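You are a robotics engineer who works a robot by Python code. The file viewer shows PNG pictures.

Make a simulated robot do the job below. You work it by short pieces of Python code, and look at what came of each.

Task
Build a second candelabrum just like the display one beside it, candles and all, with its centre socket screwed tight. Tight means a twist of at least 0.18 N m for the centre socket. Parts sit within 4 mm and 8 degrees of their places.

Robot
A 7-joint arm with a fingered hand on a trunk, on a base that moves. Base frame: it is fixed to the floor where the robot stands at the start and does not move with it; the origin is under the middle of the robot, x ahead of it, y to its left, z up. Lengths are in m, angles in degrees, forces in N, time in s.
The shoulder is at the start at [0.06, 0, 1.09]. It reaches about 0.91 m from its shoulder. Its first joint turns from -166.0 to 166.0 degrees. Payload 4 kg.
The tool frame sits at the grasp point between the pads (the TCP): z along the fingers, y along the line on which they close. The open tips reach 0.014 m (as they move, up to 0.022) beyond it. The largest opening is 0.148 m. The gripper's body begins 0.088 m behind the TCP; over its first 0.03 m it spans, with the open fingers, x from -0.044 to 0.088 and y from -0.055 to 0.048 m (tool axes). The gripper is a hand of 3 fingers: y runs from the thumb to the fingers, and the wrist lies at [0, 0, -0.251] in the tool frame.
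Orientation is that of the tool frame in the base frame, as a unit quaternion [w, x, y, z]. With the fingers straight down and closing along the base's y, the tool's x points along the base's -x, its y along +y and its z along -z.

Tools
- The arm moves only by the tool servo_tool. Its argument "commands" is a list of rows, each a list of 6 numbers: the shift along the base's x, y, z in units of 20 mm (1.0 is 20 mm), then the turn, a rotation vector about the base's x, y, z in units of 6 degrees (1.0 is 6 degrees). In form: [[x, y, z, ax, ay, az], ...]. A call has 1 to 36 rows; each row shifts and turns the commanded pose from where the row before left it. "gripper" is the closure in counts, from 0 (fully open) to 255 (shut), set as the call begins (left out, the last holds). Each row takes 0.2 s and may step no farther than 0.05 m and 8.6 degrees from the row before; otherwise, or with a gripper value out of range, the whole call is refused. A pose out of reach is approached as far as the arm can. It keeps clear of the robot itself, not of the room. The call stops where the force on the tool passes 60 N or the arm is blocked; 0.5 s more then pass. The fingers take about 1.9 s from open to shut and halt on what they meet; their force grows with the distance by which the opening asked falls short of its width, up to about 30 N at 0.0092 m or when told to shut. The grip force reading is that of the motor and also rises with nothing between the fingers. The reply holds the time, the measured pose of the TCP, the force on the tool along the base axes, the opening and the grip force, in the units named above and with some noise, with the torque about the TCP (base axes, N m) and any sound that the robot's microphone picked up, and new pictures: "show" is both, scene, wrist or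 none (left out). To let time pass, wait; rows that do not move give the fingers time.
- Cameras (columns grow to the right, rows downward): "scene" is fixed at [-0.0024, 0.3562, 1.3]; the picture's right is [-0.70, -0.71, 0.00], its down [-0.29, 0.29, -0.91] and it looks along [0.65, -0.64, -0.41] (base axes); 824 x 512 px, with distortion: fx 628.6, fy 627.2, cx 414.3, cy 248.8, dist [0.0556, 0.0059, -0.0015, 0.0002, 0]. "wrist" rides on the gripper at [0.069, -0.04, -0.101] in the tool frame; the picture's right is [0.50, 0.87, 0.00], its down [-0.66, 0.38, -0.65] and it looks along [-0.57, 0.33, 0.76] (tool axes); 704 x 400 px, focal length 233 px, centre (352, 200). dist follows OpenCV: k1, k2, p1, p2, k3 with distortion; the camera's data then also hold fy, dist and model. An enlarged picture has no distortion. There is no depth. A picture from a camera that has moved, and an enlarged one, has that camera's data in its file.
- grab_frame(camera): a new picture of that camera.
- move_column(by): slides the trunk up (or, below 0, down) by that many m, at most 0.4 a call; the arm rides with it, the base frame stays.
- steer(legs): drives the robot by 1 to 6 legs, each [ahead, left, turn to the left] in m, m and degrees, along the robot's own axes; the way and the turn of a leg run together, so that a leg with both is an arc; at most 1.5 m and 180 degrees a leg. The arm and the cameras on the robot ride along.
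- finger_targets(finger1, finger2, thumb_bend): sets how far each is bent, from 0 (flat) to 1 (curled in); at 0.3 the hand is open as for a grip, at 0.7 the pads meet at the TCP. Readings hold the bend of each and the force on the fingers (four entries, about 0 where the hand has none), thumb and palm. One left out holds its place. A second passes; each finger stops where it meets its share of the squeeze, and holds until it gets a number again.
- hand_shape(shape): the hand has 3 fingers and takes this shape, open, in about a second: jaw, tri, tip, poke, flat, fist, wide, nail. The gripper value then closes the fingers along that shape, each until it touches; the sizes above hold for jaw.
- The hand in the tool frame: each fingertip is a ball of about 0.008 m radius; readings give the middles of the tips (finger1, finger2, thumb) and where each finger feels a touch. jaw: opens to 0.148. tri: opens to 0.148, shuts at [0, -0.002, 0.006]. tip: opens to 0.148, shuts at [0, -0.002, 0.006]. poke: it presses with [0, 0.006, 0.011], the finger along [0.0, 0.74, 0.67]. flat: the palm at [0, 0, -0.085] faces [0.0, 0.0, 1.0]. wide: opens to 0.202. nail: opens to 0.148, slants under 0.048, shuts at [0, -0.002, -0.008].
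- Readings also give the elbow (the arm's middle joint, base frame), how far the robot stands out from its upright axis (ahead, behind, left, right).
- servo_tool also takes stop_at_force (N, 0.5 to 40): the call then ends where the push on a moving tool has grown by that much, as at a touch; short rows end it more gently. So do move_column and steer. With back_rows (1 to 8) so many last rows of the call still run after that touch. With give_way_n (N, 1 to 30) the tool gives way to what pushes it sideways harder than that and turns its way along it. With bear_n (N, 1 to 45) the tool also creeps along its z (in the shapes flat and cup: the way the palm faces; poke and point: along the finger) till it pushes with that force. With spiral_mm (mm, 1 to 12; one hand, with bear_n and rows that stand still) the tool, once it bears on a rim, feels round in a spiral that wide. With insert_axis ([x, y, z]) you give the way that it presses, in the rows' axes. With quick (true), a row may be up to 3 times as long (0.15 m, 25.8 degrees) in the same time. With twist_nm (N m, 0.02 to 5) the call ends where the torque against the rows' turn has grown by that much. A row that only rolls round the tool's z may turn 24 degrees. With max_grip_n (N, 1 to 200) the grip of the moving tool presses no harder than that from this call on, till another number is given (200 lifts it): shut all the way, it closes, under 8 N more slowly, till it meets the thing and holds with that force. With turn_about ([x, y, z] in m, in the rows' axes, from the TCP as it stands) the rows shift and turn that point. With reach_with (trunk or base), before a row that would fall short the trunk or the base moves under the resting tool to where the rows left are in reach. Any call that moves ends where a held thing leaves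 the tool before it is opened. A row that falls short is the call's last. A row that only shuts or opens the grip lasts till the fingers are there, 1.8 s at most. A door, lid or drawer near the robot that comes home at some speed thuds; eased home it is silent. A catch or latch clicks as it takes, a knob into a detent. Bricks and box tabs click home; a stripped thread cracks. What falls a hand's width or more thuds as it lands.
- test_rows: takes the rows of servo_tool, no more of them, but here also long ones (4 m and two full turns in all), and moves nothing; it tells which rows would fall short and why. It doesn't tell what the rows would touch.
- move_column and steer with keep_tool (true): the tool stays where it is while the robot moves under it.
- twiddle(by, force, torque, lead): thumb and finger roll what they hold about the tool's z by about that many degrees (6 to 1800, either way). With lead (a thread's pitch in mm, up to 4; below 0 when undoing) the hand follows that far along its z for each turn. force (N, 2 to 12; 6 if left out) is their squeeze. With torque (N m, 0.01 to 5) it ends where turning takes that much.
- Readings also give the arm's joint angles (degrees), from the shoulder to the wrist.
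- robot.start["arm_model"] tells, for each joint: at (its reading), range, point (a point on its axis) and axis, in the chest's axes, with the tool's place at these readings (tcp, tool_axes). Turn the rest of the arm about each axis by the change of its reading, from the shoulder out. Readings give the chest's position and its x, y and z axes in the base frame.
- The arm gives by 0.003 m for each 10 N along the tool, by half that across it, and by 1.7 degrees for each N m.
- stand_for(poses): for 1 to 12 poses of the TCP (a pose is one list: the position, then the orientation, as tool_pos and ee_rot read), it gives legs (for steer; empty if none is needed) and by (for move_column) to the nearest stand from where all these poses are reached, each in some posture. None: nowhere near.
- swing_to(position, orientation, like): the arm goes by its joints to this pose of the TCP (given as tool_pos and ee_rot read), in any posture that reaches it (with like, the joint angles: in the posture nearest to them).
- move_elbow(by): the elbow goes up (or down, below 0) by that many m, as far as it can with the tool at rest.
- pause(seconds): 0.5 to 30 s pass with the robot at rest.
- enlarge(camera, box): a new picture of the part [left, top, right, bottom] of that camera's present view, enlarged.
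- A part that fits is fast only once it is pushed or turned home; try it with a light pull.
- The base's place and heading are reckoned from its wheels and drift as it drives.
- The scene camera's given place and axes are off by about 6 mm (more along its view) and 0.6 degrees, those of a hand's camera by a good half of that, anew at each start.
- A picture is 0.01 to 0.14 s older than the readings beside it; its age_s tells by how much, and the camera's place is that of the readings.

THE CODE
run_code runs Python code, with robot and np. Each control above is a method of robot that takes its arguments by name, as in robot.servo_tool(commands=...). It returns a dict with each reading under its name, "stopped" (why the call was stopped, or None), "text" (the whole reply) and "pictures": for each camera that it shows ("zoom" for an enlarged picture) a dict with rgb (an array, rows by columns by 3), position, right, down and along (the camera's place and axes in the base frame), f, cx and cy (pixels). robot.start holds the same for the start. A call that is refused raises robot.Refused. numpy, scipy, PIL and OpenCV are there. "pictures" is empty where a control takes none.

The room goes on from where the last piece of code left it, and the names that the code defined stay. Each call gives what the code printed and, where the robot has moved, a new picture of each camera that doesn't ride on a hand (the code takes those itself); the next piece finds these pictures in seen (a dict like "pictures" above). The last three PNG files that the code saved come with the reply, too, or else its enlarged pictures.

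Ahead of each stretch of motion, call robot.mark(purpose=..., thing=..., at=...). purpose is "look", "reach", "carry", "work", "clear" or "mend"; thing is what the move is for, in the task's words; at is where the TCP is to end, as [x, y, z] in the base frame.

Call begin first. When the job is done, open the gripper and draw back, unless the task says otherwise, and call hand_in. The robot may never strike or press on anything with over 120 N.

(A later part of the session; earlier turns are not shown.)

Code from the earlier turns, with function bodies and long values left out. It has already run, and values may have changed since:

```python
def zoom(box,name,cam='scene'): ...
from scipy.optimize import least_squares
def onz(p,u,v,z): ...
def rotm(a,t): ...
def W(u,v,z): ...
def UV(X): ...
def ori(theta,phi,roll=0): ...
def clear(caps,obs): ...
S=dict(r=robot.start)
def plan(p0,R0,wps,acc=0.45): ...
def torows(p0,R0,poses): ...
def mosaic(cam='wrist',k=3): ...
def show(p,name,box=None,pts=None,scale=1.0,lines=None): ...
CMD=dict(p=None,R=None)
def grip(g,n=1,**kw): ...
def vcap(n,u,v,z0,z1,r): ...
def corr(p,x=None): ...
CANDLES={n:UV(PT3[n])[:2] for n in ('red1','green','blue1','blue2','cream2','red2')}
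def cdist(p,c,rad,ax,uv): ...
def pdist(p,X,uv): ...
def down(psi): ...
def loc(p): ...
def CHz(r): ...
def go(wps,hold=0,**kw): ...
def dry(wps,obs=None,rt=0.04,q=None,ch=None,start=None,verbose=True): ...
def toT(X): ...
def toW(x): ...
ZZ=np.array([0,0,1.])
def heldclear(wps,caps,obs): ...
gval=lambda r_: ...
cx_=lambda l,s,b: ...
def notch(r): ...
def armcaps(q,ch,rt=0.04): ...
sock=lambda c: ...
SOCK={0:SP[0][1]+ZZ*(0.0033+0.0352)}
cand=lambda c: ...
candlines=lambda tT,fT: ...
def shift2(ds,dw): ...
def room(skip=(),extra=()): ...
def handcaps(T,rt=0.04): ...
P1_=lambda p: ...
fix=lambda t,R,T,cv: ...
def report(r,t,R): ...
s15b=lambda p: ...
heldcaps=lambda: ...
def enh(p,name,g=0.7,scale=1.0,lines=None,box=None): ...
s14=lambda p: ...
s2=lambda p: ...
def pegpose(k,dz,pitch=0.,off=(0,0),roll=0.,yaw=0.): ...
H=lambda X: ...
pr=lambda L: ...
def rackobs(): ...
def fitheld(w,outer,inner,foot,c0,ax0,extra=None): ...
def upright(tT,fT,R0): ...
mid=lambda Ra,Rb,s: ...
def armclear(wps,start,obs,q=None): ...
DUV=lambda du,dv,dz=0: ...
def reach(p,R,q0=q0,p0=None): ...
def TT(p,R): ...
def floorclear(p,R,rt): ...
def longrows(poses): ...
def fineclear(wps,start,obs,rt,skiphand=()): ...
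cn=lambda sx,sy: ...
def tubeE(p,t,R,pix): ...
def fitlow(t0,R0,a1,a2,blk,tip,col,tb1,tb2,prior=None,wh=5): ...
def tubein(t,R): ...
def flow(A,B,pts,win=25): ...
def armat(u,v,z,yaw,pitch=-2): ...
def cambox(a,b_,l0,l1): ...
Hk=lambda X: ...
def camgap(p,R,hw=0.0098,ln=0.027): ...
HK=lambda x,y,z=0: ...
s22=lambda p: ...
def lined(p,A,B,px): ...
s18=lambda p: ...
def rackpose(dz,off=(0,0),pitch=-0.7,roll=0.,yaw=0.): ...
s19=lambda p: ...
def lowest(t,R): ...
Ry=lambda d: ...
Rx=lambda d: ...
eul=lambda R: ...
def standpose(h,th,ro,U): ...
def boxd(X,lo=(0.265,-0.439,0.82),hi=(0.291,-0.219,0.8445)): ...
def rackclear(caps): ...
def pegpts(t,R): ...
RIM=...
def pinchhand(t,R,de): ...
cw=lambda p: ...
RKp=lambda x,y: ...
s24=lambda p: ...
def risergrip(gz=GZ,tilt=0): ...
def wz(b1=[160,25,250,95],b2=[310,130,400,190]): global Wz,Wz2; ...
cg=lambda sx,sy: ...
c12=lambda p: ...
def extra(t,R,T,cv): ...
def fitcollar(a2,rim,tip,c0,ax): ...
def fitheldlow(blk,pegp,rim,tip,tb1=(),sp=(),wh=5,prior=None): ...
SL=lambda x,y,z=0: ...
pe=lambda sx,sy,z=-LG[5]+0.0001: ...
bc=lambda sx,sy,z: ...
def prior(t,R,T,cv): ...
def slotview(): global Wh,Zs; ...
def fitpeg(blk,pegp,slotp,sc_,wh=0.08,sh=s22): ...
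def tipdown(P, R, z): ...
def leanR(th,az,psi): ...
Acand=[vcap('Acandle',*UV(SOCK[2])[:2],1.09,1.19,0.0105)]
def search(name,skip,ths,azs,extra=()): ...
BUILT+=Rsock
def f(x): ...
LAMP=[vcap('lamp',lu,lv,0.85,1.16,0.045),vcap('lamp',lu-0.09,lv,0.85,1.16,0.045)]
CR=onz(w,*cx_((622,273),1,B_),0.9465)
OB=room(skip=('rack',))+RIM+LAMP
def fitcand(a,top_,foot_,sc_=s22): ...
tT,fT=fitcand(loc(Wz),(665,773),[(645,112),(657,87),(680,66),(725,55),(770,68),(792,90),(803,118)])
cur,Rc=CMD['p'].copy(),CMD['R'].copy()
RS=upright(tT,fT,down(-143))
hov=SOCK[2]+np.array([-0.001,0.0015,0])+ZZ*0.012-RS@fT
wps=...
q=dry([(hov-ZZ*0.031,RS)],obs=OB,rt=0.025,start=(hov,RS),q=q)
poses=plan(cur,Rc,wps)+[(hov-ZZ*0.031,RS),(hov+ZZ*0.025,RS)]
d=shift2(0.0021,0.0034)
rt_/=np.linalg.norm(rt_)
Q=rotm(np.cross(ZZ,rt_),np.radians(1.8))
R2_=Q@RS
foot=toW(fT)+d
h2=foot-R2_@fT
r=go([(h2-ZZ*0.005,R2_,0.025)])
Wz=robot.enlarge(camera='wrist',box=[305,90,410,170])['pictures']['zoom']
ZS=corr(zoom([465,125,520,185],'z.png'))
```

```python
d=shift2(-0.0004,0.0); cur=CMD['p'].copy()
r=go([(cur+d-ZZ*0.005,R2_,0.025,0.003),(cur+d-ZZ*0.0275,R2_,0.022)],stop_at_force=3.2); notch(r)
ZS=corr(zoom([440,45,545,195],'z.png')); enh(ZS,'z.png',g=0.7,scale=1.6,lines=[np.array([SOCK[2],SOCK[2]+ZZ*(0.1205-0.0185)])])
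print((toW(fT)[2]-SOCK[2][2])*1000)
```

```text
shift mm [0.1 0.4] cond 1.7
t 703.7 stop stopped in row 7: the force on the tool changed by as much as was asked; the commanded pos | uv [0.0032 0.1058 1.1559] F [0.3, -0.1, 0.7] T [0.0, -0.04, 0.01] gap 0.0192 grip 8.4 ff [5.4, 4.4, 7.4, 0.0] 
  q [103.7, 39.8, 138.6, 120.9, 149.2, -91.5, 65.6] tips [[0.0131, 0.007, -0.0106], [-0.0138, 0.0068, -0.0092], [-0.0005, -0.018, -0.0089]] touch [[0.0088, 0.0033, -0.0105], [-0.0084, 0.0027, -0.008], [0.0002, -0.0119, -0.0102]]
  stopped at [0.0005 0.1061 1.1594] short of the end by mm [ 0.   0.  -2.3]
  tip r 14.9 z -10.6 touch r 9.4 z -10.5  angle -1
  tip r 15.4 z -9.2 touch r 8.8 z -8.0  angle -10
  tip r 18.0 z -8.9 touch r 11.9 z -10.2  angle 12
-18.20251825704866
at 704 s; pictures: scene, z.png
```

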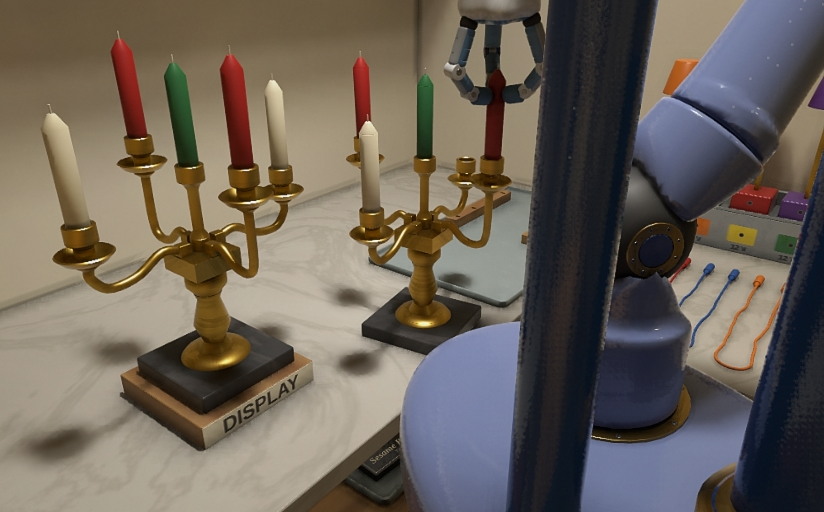

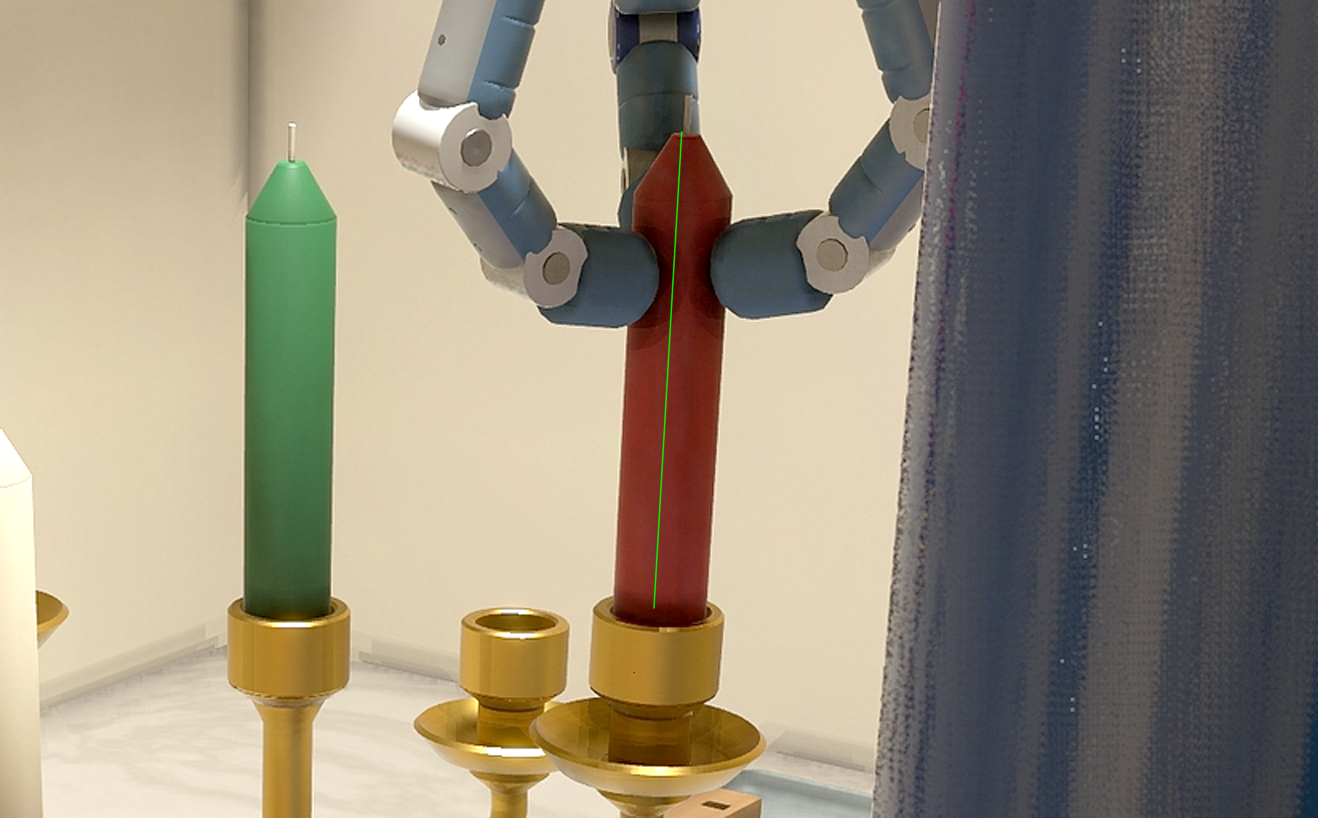

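```python
BUILT+=Acand; CANDLES['cream1']=UV(CR)[:2]
OB=[o for o in room(skip=('rack',))+RIM+LAMP if o[0] not in('cream1','blue1','blue2')]+[vcap('blue1',0.1094,-0.391,0.83,0.945,0.011),vcap('blue2',0.065,-0.2935,0.83,0.945,0.011)]
CO=[vcap('cream',*UV(CR)[:2],0.83,0.930,0.0105),vcap('cream',*UV(CR)[:2],0.93,0.955,0.003)]
q0=np.array([61.8,82.1,83.9,43.4,98.1,-72.7,-42.5]); ch=CHz(S['r'])
for th in (23,24.5,26):
  for az,ro in ((-60,-10),(-60,0),(-66,0)):
    R=ori(th,az,ro); p=np.r_[CR[:2],0.921]+R[:,2]*0.0088; hv=p+ZZ*0.058+DUV(-0.004,0.007)
    out=[reach(x,R,q0) for x in (p,p+ZZ*0.025,hv)]
    print(th,az,ro,[(round(q[3]),round(e,4)) for q,e in out],clear(armcaps(out[0][0],ch,0.027),OB),min(clear(armcaps(q,ch)[:2],OB) for q,e in out),min(clear(handcaps(TT(p+(hv-p)*s,R),0.027),CO) for s in np.linspace(0,1,12)))
```

```text
23 -60 -10 [(12, np.float64(0.0025)), (7, np.float64(0.006)), (13, np.float64(0.0018))] (np.float64(0.0296), 'f2m', 'blue1') (np.float64(0.065), 'upper', 'Apan') (np.float64(0.0056), 'f2', 'cream')
23 -60 0 [(12, np.float64(0.0025)), (7, np.float64(0.006)), (13, np.float64(0.0018))] (np.float64(0.0265), 'thp', 'blue1') (np.float64(0.065), 'upper', 'Apan') (np.float64(0.0059), 'f1', 'cream')
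23 -66 0 [(13, np.float64(0.0021)), (7, np.float64(0.0052)), (13, np.float64(0.0014))] (np.float64(0.0285), 'palmrim', 'blue1') (np.float64(0.0632), 'upper', 'Apan') (np.float64(0.0059), 'f1', 'cream')
24.5 -60 -10 [(23, np.float64(0.0)), (17, np.float64(0.0)), (25, np.float64(0.0))] (np.float64(0.0293), 'palmrim', 'blue1') (np.float64(0.0688), 'fore', 'lamp') (np.float64(0.0054), 'f2', 'cream')
24.5 -60 0 [(23, np.float64(0.0)), (17, np.float64(0.0)), (25, np.float64(0.0))] (np.float64(0.0269), 'thp', 'blue1') (np.float64(0.0688), 'fore', 'lamp') (np.float64(0.0057), 'f1', 'cream')
24.5 -66 0 [(24, np.float64(0.0)), (19, np.float64(0.0)), (26, np.float64(0.0))] (np.float64(0.0274), 'palmrim', 'blue1') (np.float64(0.0787), 'fore', 'lamp') (np.float64(0.0057), 'f1', 'cream')
26 -60 -10 [(31, np.float64(0.0)), (29, np.float64(0.0)), (32, np.float64(0.0))] (np.float64(0.0278), 'palmrim', 'blue1') (np.float64(0.0704), 'fore', 'lamp') (np.float64(0.0051), 'f2', 'cream')
26 -60 0 [(31, np.float64(0.0)), (29, np.float64(0.0)), (32, np.float64(0.0))] (np.float64(0.0256), 'thp', 'blue1') (np.float64(0.0704), 'fore', 'lamp') (np.float64(0.0055), 'f1', 'cream')
26 -66 0 [(32, np.float64(0.0)), (29, np.float64(0.0)), (33, np.float64(0.0))] (np.float64(0.0258), 'palmrim', 'blue1') (np.float64(0.0808), 'fore', 'lamp') (np.float64(0.0055), 'f1', 'cream')
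at 704 s; pictures: none, as the robot has not moved
```

```python
cur,Rc=CMD['p'].copy(),CMD['R'].copy(); Rg=ori(26,-63,-8); g=np.r_[CR[:2],0.920]+Rg[:,2]*0.0088; hv=g+ZZ*0.06+DUV(-0.004,0.007)
w1=[(cur+ZZ*0.062,Rc,0.1,0.01),(W(0.03,-0.08,1.21),mid(Rc,Rg,0.2),0.22,0.05),(hv+DUV(-0.012,0.06,0.045),Rg,0.235,0.04),(hv,Rg,0.14)]
q=dry(w1,obs=[o for o in OB if o[0]!='Acandle'],rt=0.027); armclear(w1,(cur,Rc),OB); fineclear(w1[1:],w1[0][:2],OB+CO,0.027); fineclear(w1[:2],(cur,Rc),[vcap('Ac',0.0025,0.106,1.09,1.175,0.0105),vcap('Ac',0.0025,0.106,1.175,1.2,0.003)],0.025)
robot.mark(purpose='clear',thing='front red candle',at=[float(x) for x in w1[0][0]])
r=grip(gval(0.027))
ZS=corr(zoom([440,45,545,195],'z.png')); enh(ZS,'z.png',g=0.7,scale=1.4,lines=[np.array([SOCK[2],SOCK[2]+ZZ*(0.1205-0.0185)])])
Wz=robot.enlarge(camera='wrist',box=[290,100,420,250])['pictures']['zoom']; enh(loc(Wz),'m.png',g=0.6,scale=1.6,lines=candlines(tT,fT))
```

```text
rows 20 ikerr 0.0000 clear 0.0323 ('f2', 'blue1') q_end [ 53.  79.  87.  33.  92. -72. -68.] elbow [-0.125 -0.09   1.151] margin [ 60.  39.   6.  29.  12.  14. 104.] maxstep 11.0
 test: every row is in reach
  arm links (np.float64(0.0666), 'wrist', 'lamp')
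  fine ((np.float64(0.0176), 'f2', 'Acandle'), [0.006, 0.072, 1.219])
  fine ((np.float64(0.0041), 'th', 'Ac'), [0.001, 0.106, 1.17])
t 705.1 stop  | uv [0.0033 0.1057 1.1556] F [0.11, 0.06, 0.61] T [-0.01, 0.03, 0.0] gap 0.035 grip 0.1 ff [0.0, 0.0, 0.0, 0.1] 
  q [103.7, 39.7, 138.5, 121.0, 149.2, -91.4, 65.6] tips [[0.0232, 0.0122, -0.0077], [-0.0229, 0.013, -0.008], [-0.0001, -0.0271, -0.0079]] touch None
at 705 s; pictures: scene, z.png, m.png
```

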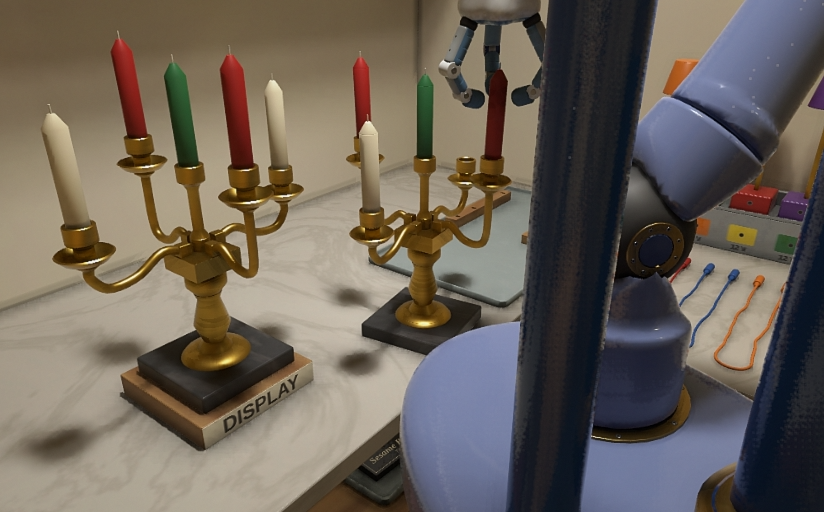

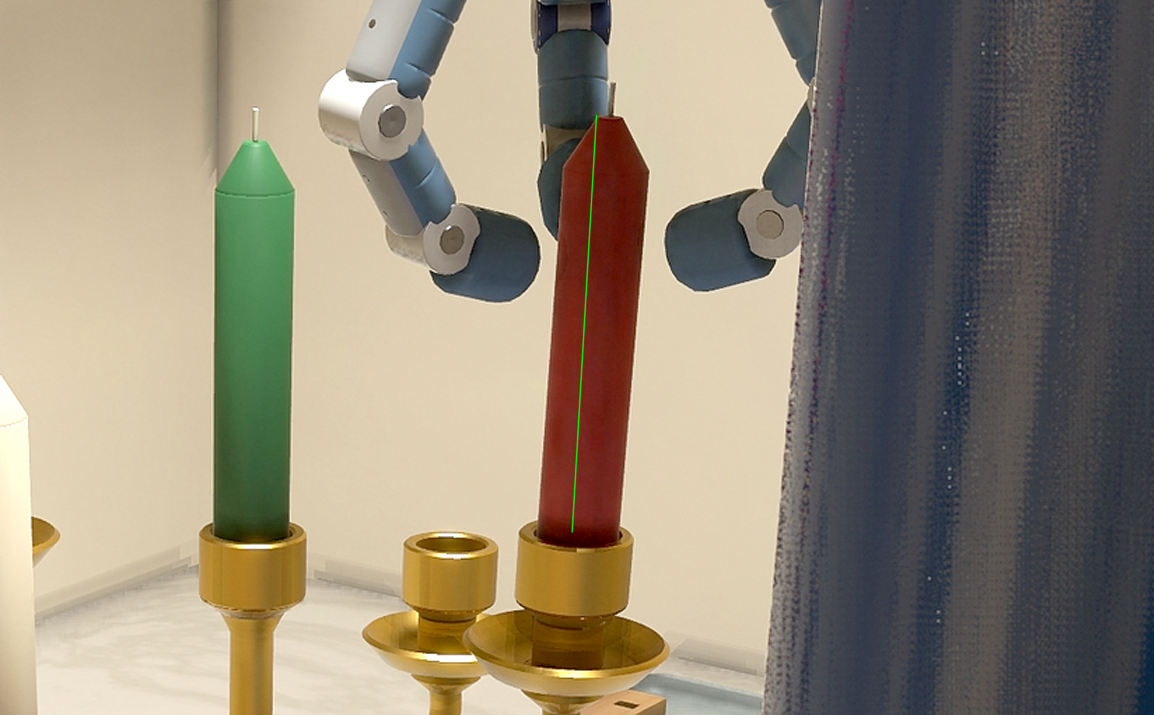

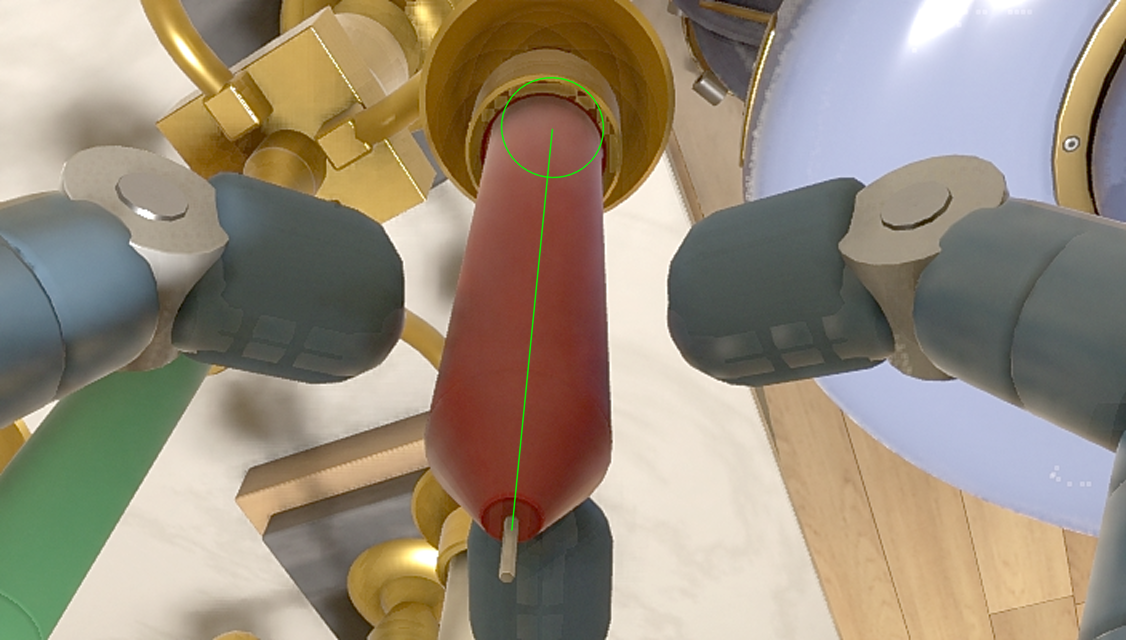

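```python
robot.mark(purpose='reach',thing='cream candle for the right socket',at=[float(x) for x in g])
r=go(w1)
MW=mosaic(); w=loc(MW)
show(w,'m.png',box=[500,100,1700,1000],scale=1.2,lines=cand(CR)+cand(W(0.1094,-0.391,0)))
```

```text
t 709.7 stop  | uv [ 0.1085 -0.4534  0.9685] F [0.2, -0.4, 0.4] T [-0.04, 0.04, 0.04] gap 0.0355 grip 0.1 ff [0.0, 0.1, 0.0, 0.0] 
  q [55.1, 79.2, 85.8, 36.1, 92.8, -70.3, -66.1] tips [[0.0232, 0.0122, -0.0077], [-0.0229, 0.013, -0.008], [-0.0001, -0.0271, -0.0079]] touch None
  cmd-meas mm [-1.4 -0.6  3.3] deg [-0.62 -0.82  0.3 ]
at 710 s; pictures: scene, m.png
```

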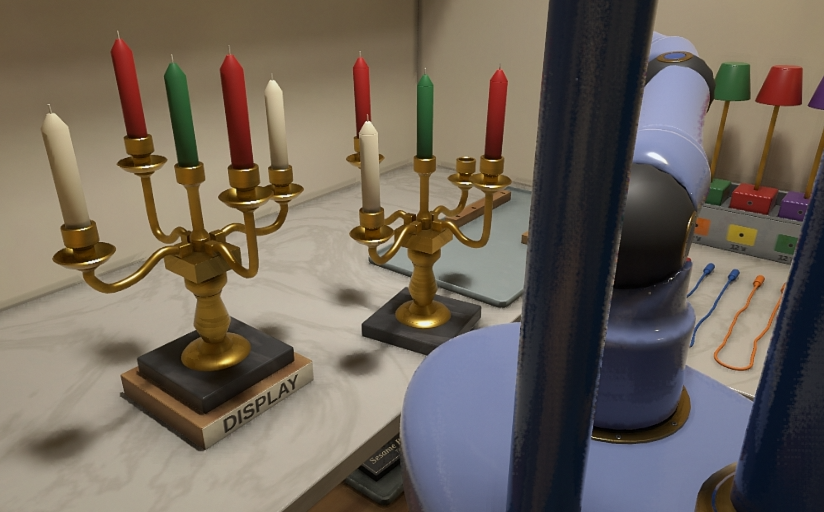

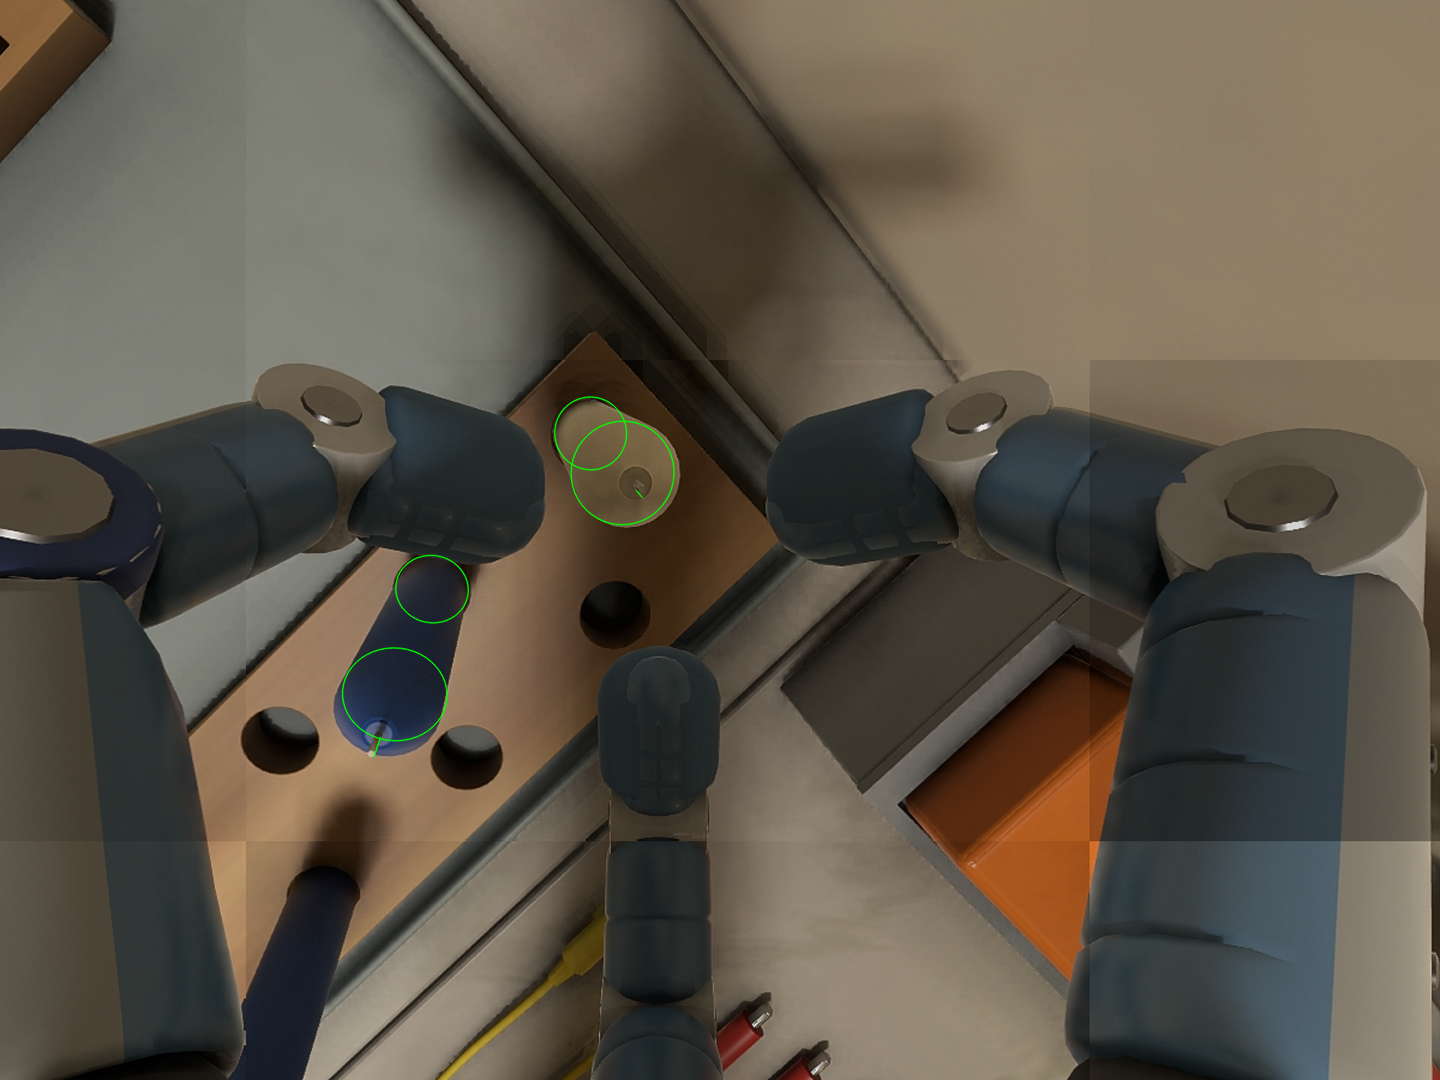

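```python
B_=[500,100]; top=onz(w,*cx_((636,483),1.2,B_),0.9455); print(UV(top),'wall',[UV(onz(w,*cx_(p_,1.2,B_),0.82)).round(3) for p_ in ((680,10),(950,365))])
g=np.r_[top[:2],0.919]+Rg[:,2]*0.0088+DUV(-0.0005,0.001)
print('hand v min',min(min(UV(a)[1],UV(b_)[1])-r_ for n,a,b_,r_ in handcaps(TT(g,Rg),0.027)))
wd=[(g+ZZ*0.035+DUV(-0.001,0.002),Rg,0.07,0.008),(g,Rg,0.07)]
dry(wd,obs=OB,rt=0.027)
r=go(wd)
r=grip(255,n=1,max_grip_n=10); r=grip(255,n=2); notch(r)
Wz=robot.enlarge(camera='wrist',box=[270,90,435,290])['pictures']['zoom']; enh(loc(Wz),'m.png',g=0.6,scale=2.0,lines=cand(top))
```

```text
[ 0.1101 -0.4582  0.9455] wall [array([ 0.173, -0.559,  0.82 ]), array([ 0.038, -0.56 ,  0.82 ])]
hand v min -0.5126531007515702
rows 5 ikerr 0.0000 clear 0.0249 ('palmrim', 'blue1') q_end [ 53.  84.  84.  32.  92. -67. -68.] elbow [-0.12  -0.093  1.121] margin [111.  34.  61.  29.  71.  44. 104.] maxstep 1.0
 test: every row is in reach
t 711.2 stop  | uv [ 0.1123 -0.4613  0.9075] F [0.2, -1.2, 0.3] T [-0.02, -0.01, 0.01] gap 0.0355 grip 0.0 ff [0.1, 0.0, 0.0, 0.2] 
  q [54.1, 84.4, 83.8, 34.9, 91.3, -65.0, -66.0] tips [[0.0232, 0.0122, -0.0077], [-0.0229, 0.013, -0.008], [-0.0001, -0.0271, -0.0079]] touch None
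  cmd-meas mm [-1.6 -0.3  3.7] deg [-0.69 -0.8   0.23]
t 712.6 stop  | uv [ 0.1121 -0.4611  0.9076] F [-0.27, 0.28, 0.11] T [0.04, 0.05, 0.04] gap 0.0201 grip 7.4 ff [4.6, 5.7, 4.8, 0.0] 
  q [54.1, 84.3, 83.8, 34.8, 91.4, -65.1, -66.1] tips [[0.0163, 0.0093, -0.0089], [-0.0157, 0.0084, -0.0081], [-0.001, -0.0184, -0.0086]] touch [[0.0126, 0.0039, -0.01], [-0.0126, 0.0047, -0.0012], [0.0011, -0.0122, -0.0093]]
t 713.1 stop  | uv [ 0.1121 -0.4607  0.9076] F [-0.55, 0.77, 0.33] T [0.05, 0.02, -0.01] gap 0.02 grip 6.8 ff [4.9, 5.7, 4.7, 0.0] 
  q [54.2, 84.3, 83.7, 35.0, 91.4, -65.1, -65.9] tips [[0.0146, 0.0092, -0.0088], [-0.0145, 0.0075, -0.0091], [-0.0002, -0.0186, -0.0084]] touch [[0.0125, 0.0051, -0.0096], [-0.0107, 0.0038, -0.0009], [0.0004, -0.0126, -0.007]]
  tip r 17.3 z -8.8 touch r 13.5 z -9.6  angle 12
  tip r 16.3 z -9.1 touch r 11.4 z -0.9  angle -59
  tip r 18.6 z -8.4 touch r 12.6 z -7.0  angle -13
at 713 s; pictures: scene, m.png
```

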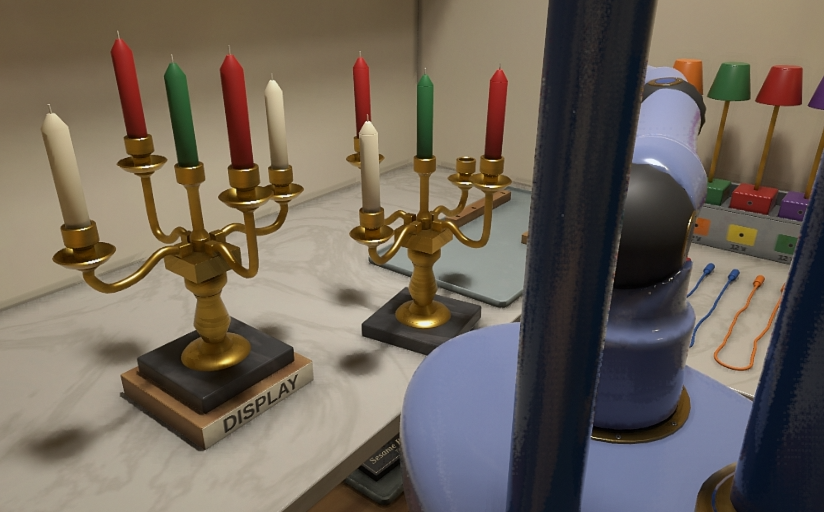

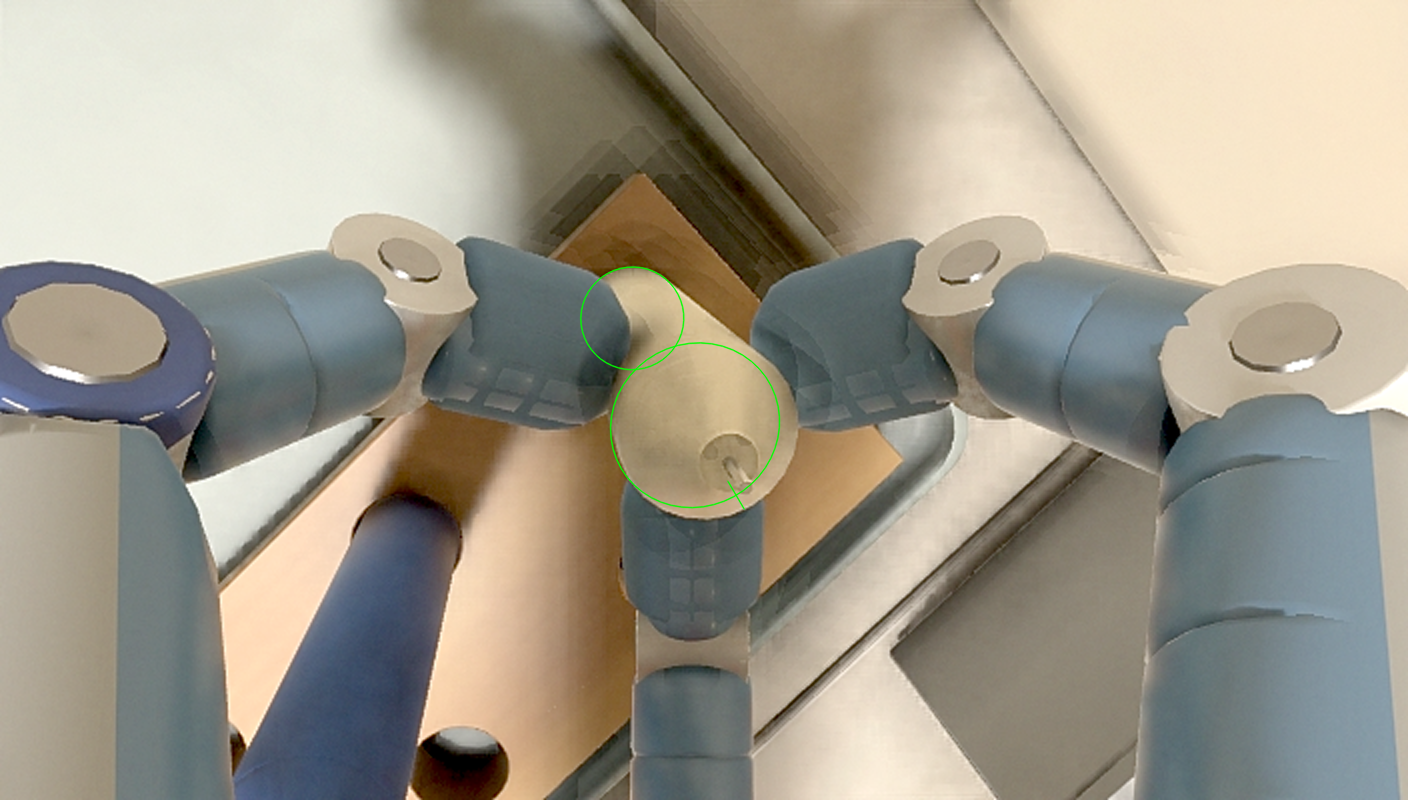

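```python
tT=toT(np.r_[top[:2],0.9455]); fT=toT(np.r_[top[:2],0.825]); CANDLES.pop('cream1',None)
wl=[(g+ZZ*0.027,Rg,0.03)]
w2=[(g+DUV(0.004,0.008,0.075),Rg,0.12,0.02),(g+DUV(0.02,0.05,0.15),Rg,0.17)]
q=dry(wl+w2,obs=OB,rt=0.017); heldclear(wl+w2,[('cand',tT,fT-np.array([0,0,0.01]),0.0102),('swung',np.array([0,0,-0.03]),np.array([0,0,0.08]),0.0102)],[o for o in OB if o[0] not in('crack',)])
robot.mark(purpose='carry',thing='cream candle into the right socket',at=[float(x) for x in SOCK[3]+ZZ*0.07])
r=go(wl,gripper=255,max_grip_n=11); notch(r)
if r.get('touch') and all(r['touch']) and min(r['finger forces'][i] for i in (0,1,4))>2.2:
    r=go(w2); notch(r)
Wz=robot.enlarge(camera='wrist',box=[300,110,420,240])['pictures']['zoom']; enh(loc(Wz),'m.png',g=0.6,scale=2.2,lines=candlines(tT,fT))
```

```text
rows 11 ikerr 0.0000 clear 0.0269 ('f2m', 'blue1') q_end [ 53.  70.  87.  38.  95. -79. -62.] elbow [-0.126 -0.076  1.202] margin [111.  34.  60.  26.  69.  36. 103.] maxstep 4.0
 test: every row is in reach
 held clear (np.float64(0.0129), 'cand', 'blue1')
t 714.5 stop  | uv [ 0.1123 -0.4607  0.9347] F [-0.4, 0.6, -0.2] T [0.0, -0.02, 0.01] gap 0.0187 grip 11.1 ff [7.5, 5.2, 7.7, 0.0] 
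  q [53.0, 82.2, 84.5, 32.5, 92.5, -67.4, -67.5] tips [[0.0141, 0.0082, -0.01], [-0.0121, 0.0069, -0.01], [-0.0003, -0.0173, -0.0084]] touch [[0.0101, 0.0041, -0.0076], [-0.007, 0.0045, -0.0055], [0.0009, -0.0118, -0.0059]]
  cmd-meas mm [-2.  -0.1  3.1] deg [-0.68 -0.87  0.19]
  tip r 16.3 z -10.0 touch r 10.9 z -7.6  angle -24
  tip r 13.9 z -10.0 touch r 8.3 z -5.5  angle -39
  tip r 17.3 z -8.4 touch r 11.8 z -5.9  angle -25
t 716.1 stop  | uv [ 0.1327 -0.4095  1.0582] F [-0.6, 0.2, -0.8] T [0.01, -0.03, 0.01] gap 0.0191 grip 7.9 ff [5.4, 1.8, 5.8, 0.0] 
  q [54.8, 70.2, 86.7, 41.8, 95.9, -77.4, -59.9] tips [[0.0158, 0.0074, -0.0101], [-0.0121, 0.0069, -0.01], [-0.0003, -0.0173, -0.0084]] touch [[0.011, 0.0039, -0.0103], [-0.0063, 0.0044, -0.0077], [0.0014, -0.0112, -0.0079]]
  cmd-meas mm [-1.8 -1.2  2.1] deg [-0.7  -0.72  0.16]
  tip r 17.4 z -10.1 touch r 11.7 z -10.3  angle 2
  tip r 13.9 z -10.0 touch r 7.7 z -7.7  angle -20
  tip r 17.3 z -8.4 touch r 11.3 z -7.9  angle -5
at 716 s; pictures: scene, m.png
```

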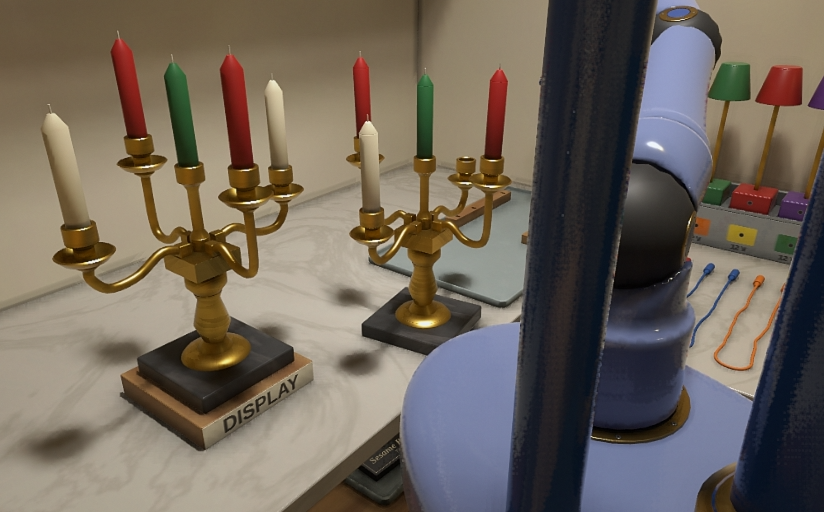

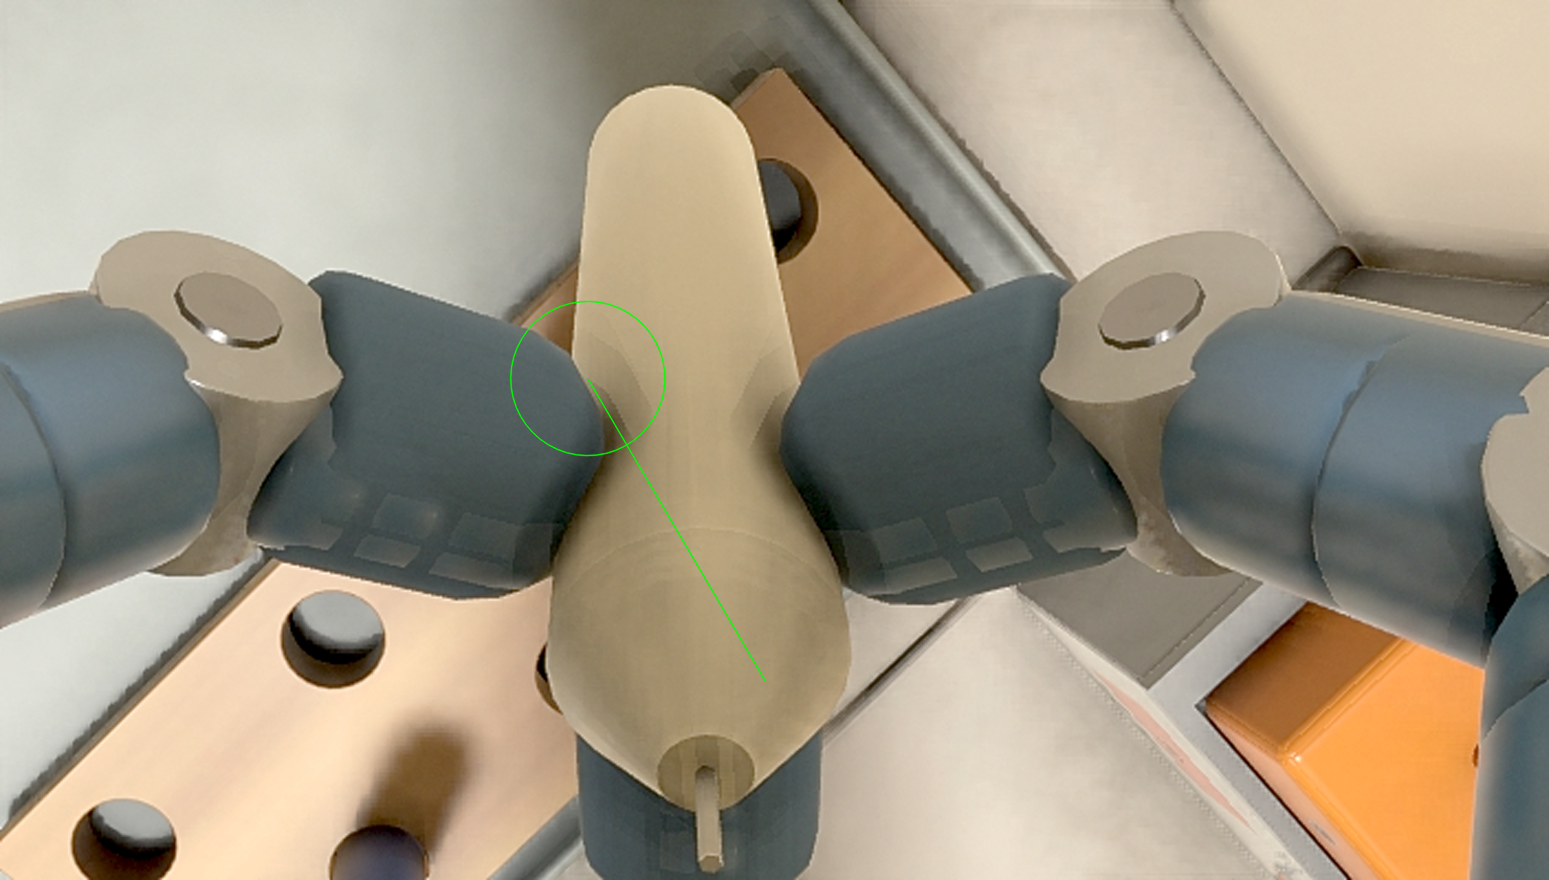

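```python
tT,fT=fitcand(loc(Wz),(706,772),[(590,150),(600,123),(628,96),(672,85),(715,96),(738,117),(751,145)])
cur,Rc=CMD['p'].copy(),CMD['R'].copy()
RS=upright(tT,fT,down(-130)); hov=SOCK[3]+ZZ*0.011-RS@fT
wps=[(W(0.125,-0.22,1.13),mid(Rc,RS,0.6),0.2,0.06),(hov+DUV(0.002,-0.045,0.02),RS,0.2,0.025),(hov+ZZ*0.01,RS,0.1,0.008),(hov,RS,0.06)]
q=dry(wps,obs=OB,rt=0.017); armclear(wps,(cur,Rc),OB); heldclear(wps,[('cand',tT,fT-np.array([0,0,0.01]),0.0102)],[o for o in OB if o[0] not in('Rsock',)])
q=dry([(hov-ZZ*0.031,RS)],obs=OB,rt=0.027,start=(hov,RS),q=q)
```

```text
touch centre [ 0.002  -0.001  -0.0086]
top [  3.4  -0.6 -32.9] foot [-0.3 -4.5 87.5] tilt 2.6 [ 0.1  0.9  5.   1.7 -3.  -6.  -2.2  1.6  5.1  0.6 -0.4  0.2]
rows 15 ikerr 0.0000 clear 0.0461 ('f2p', 'Ccandle') q_end [ 68.  46. 103.  94. 135. -99.  45.] elbow [-0.197 -0.006  1.33 ] margin [ 96.  49.  44.  40.  29.  11. 115.] maxstep 10.0
 test: every row is in reach
  arm links (np.float64(0.1122), 'upper', 'Acandle')
 held clear (np.float64(0.0324), 'cand', 'R')
rows 3 ikerr 0.0000 clear 0.0389 ('f2p', 'Ccandle') q_end [ 68.  48. 101.  99. 133. -95.  47.] elbow [-0.201 -0.014  1.322] margin [ 96.  70.  45.  48.  29.  17. 125.] maxstep 2.0
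at 716 s; pictures: scene
```

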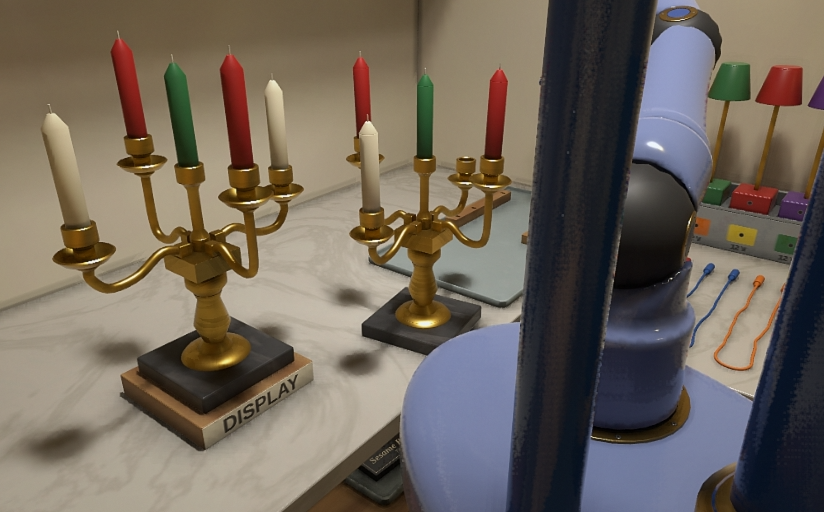

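```python
def fitcand(a,top_,foot_,sc_=s22):
    tch=np.mean([x for x in S['r']['touch'] if x],axis=0)
    def un(x):
        ax=np.r_[x[3:5],1.]; ax/=np.linalg.norm(ax); return x[:3],x[:3]+ax*0.1205,ax
    def f(x):
        t_,f_,ax=un(x); c=t_+ax*(tch[2]-t_[2])/ax[2]
        return np.r_[pdist(a,toW(t_),sc_(top_)),cdist(a,toW(f_-ax*0.003),0.0103,CMD['R']@ax,sc_(foot_)),(c[:2]-tch[:2])*1.0,(t_[2]+0.034)*0.15]*1000
    rr=min((least_squares(f,[0,0,-0.034,a_,b_],x_scale=0.001) for a_ in (-0.2,-0.1,0) for b_ in (-0.05,0.05)),key=lambda r_:r_.cost); t_,f_,ax=un(rr.x); print('top',(t_*1000).round(1),'foot',(f_*1000).round(1),'tilt %.1f'%np.degrees(np.arccos(ax[2])),rr.fun.round(1)); return t_,f_
tT,fT=fitcand(loc(Wz),(706,772),[(590,150),(600,123),(628,96),(672,85),(715,96),(738,117),(751,145)])
RS=upright(tT,fT,down(-130)); hov=SOCK[3]+ZZ*0.011-RS@fT
wps=[(W(0.125,-0.22,1.13),mid(Rc,RS,0.6),0.2,0.06),(hov+DUV(0.002,-0.045,0.02),RS,0.2,0.025),(hov+ZZ*0.01,RS,0.1,0.008),(hov,RS,0.06)]
q=dry(wps,obs=OB,rt=0.017); armclear(wps,(cur,Rc),OB); q=dry([(hov-ZZ*0.031,RS)],obs=OB,rt=0.027,start=(hov,RS),q=q)
r=go(wps,gripper=255,max_grip_n=10); notch(r)
MW=mosaic()
Wz=robot.enlarge(camera='wrist',box=[295,90,400,175])['pictures']['zoom']; enh(loc(Wz),'m.png',g=0.6,scale=1.8,lines=candlines(tT,fT)+sock(SOCK[3]))
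ZS=corr(zoom([420,50,520,190],'z.png')); enh(ZS,'z.png',g=0.7,scale=2.2,lines=candlines(tT,fT)+sock(SOCK[3]))
```

```text
top [  5.6  -1.9 -34. ] foot [-11.3   2.1  85.2] tilt 8.3 [ 0.1 -0.  -0.   0.1  0.  -0.1  0.1  0.  -0.1 -0.  -0.1 -0. ]
rows 15 ikerr 0.0000 clear 0.0419 ('f2p', 'Ccandle') q_end [ 68.  43. 103.  97. 131. -98.  47.] elbow [-0.195  0.007  1.343] margin [ 96.  49.  44.  41.  32.  13. 116.] maxstep 11.0
 test: every row is in reach
  arm links (np.float64(0.103), 'wrist', 'Ccandle')
rows 3 ikerr 0.0000 clear 0.0361 ('f2p', 'Ccandle') q_end [ 68.  45. 101. 102. 130. -94.  49.] elbow [-0.197 -0.001  1.335] margin [ 96.  73.  45.  45.  33.  18. 123.] maxstep 2.0
t 719.5 stop  | uv [ 0.1118 -0.0055  1.1359] F [-0.6, 0.5, -0.2] T [0.0, 0.02, -0.01] gap 0.0188 grip 7.2 ff [5.3, 1.5, 5.8, 0.1] 
  q [67.7, 40.5, 100.4, 98.0, 132.3, -95.5, 45.7] tips [[0.0153, 0.0066, -0.0093], [-0.0123, 0.006, -0.0087], [-0.0003, -0.0173, -0.0084]] touch [[0.0109, 0.0037, -0.0099], [-0.0074, 0.0026, -0.0076], [0.001, -0.0121, -0.0074]]
  cmd-meas mm [-1.8  0.2  4.3] deg [-1.29  0.18  0.43]
  tip r 16.7 z -9.3 touch r 11.5 z -9.9  angle 7
  tip r 13.7 z -8.7 touch r 7.8 z -7.6  angle -11
  tip r 17.3 z -8.4 touch r 12.1 z -7.4  angle -11
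at 720 s; pictures: scene, m.png, z.png
```

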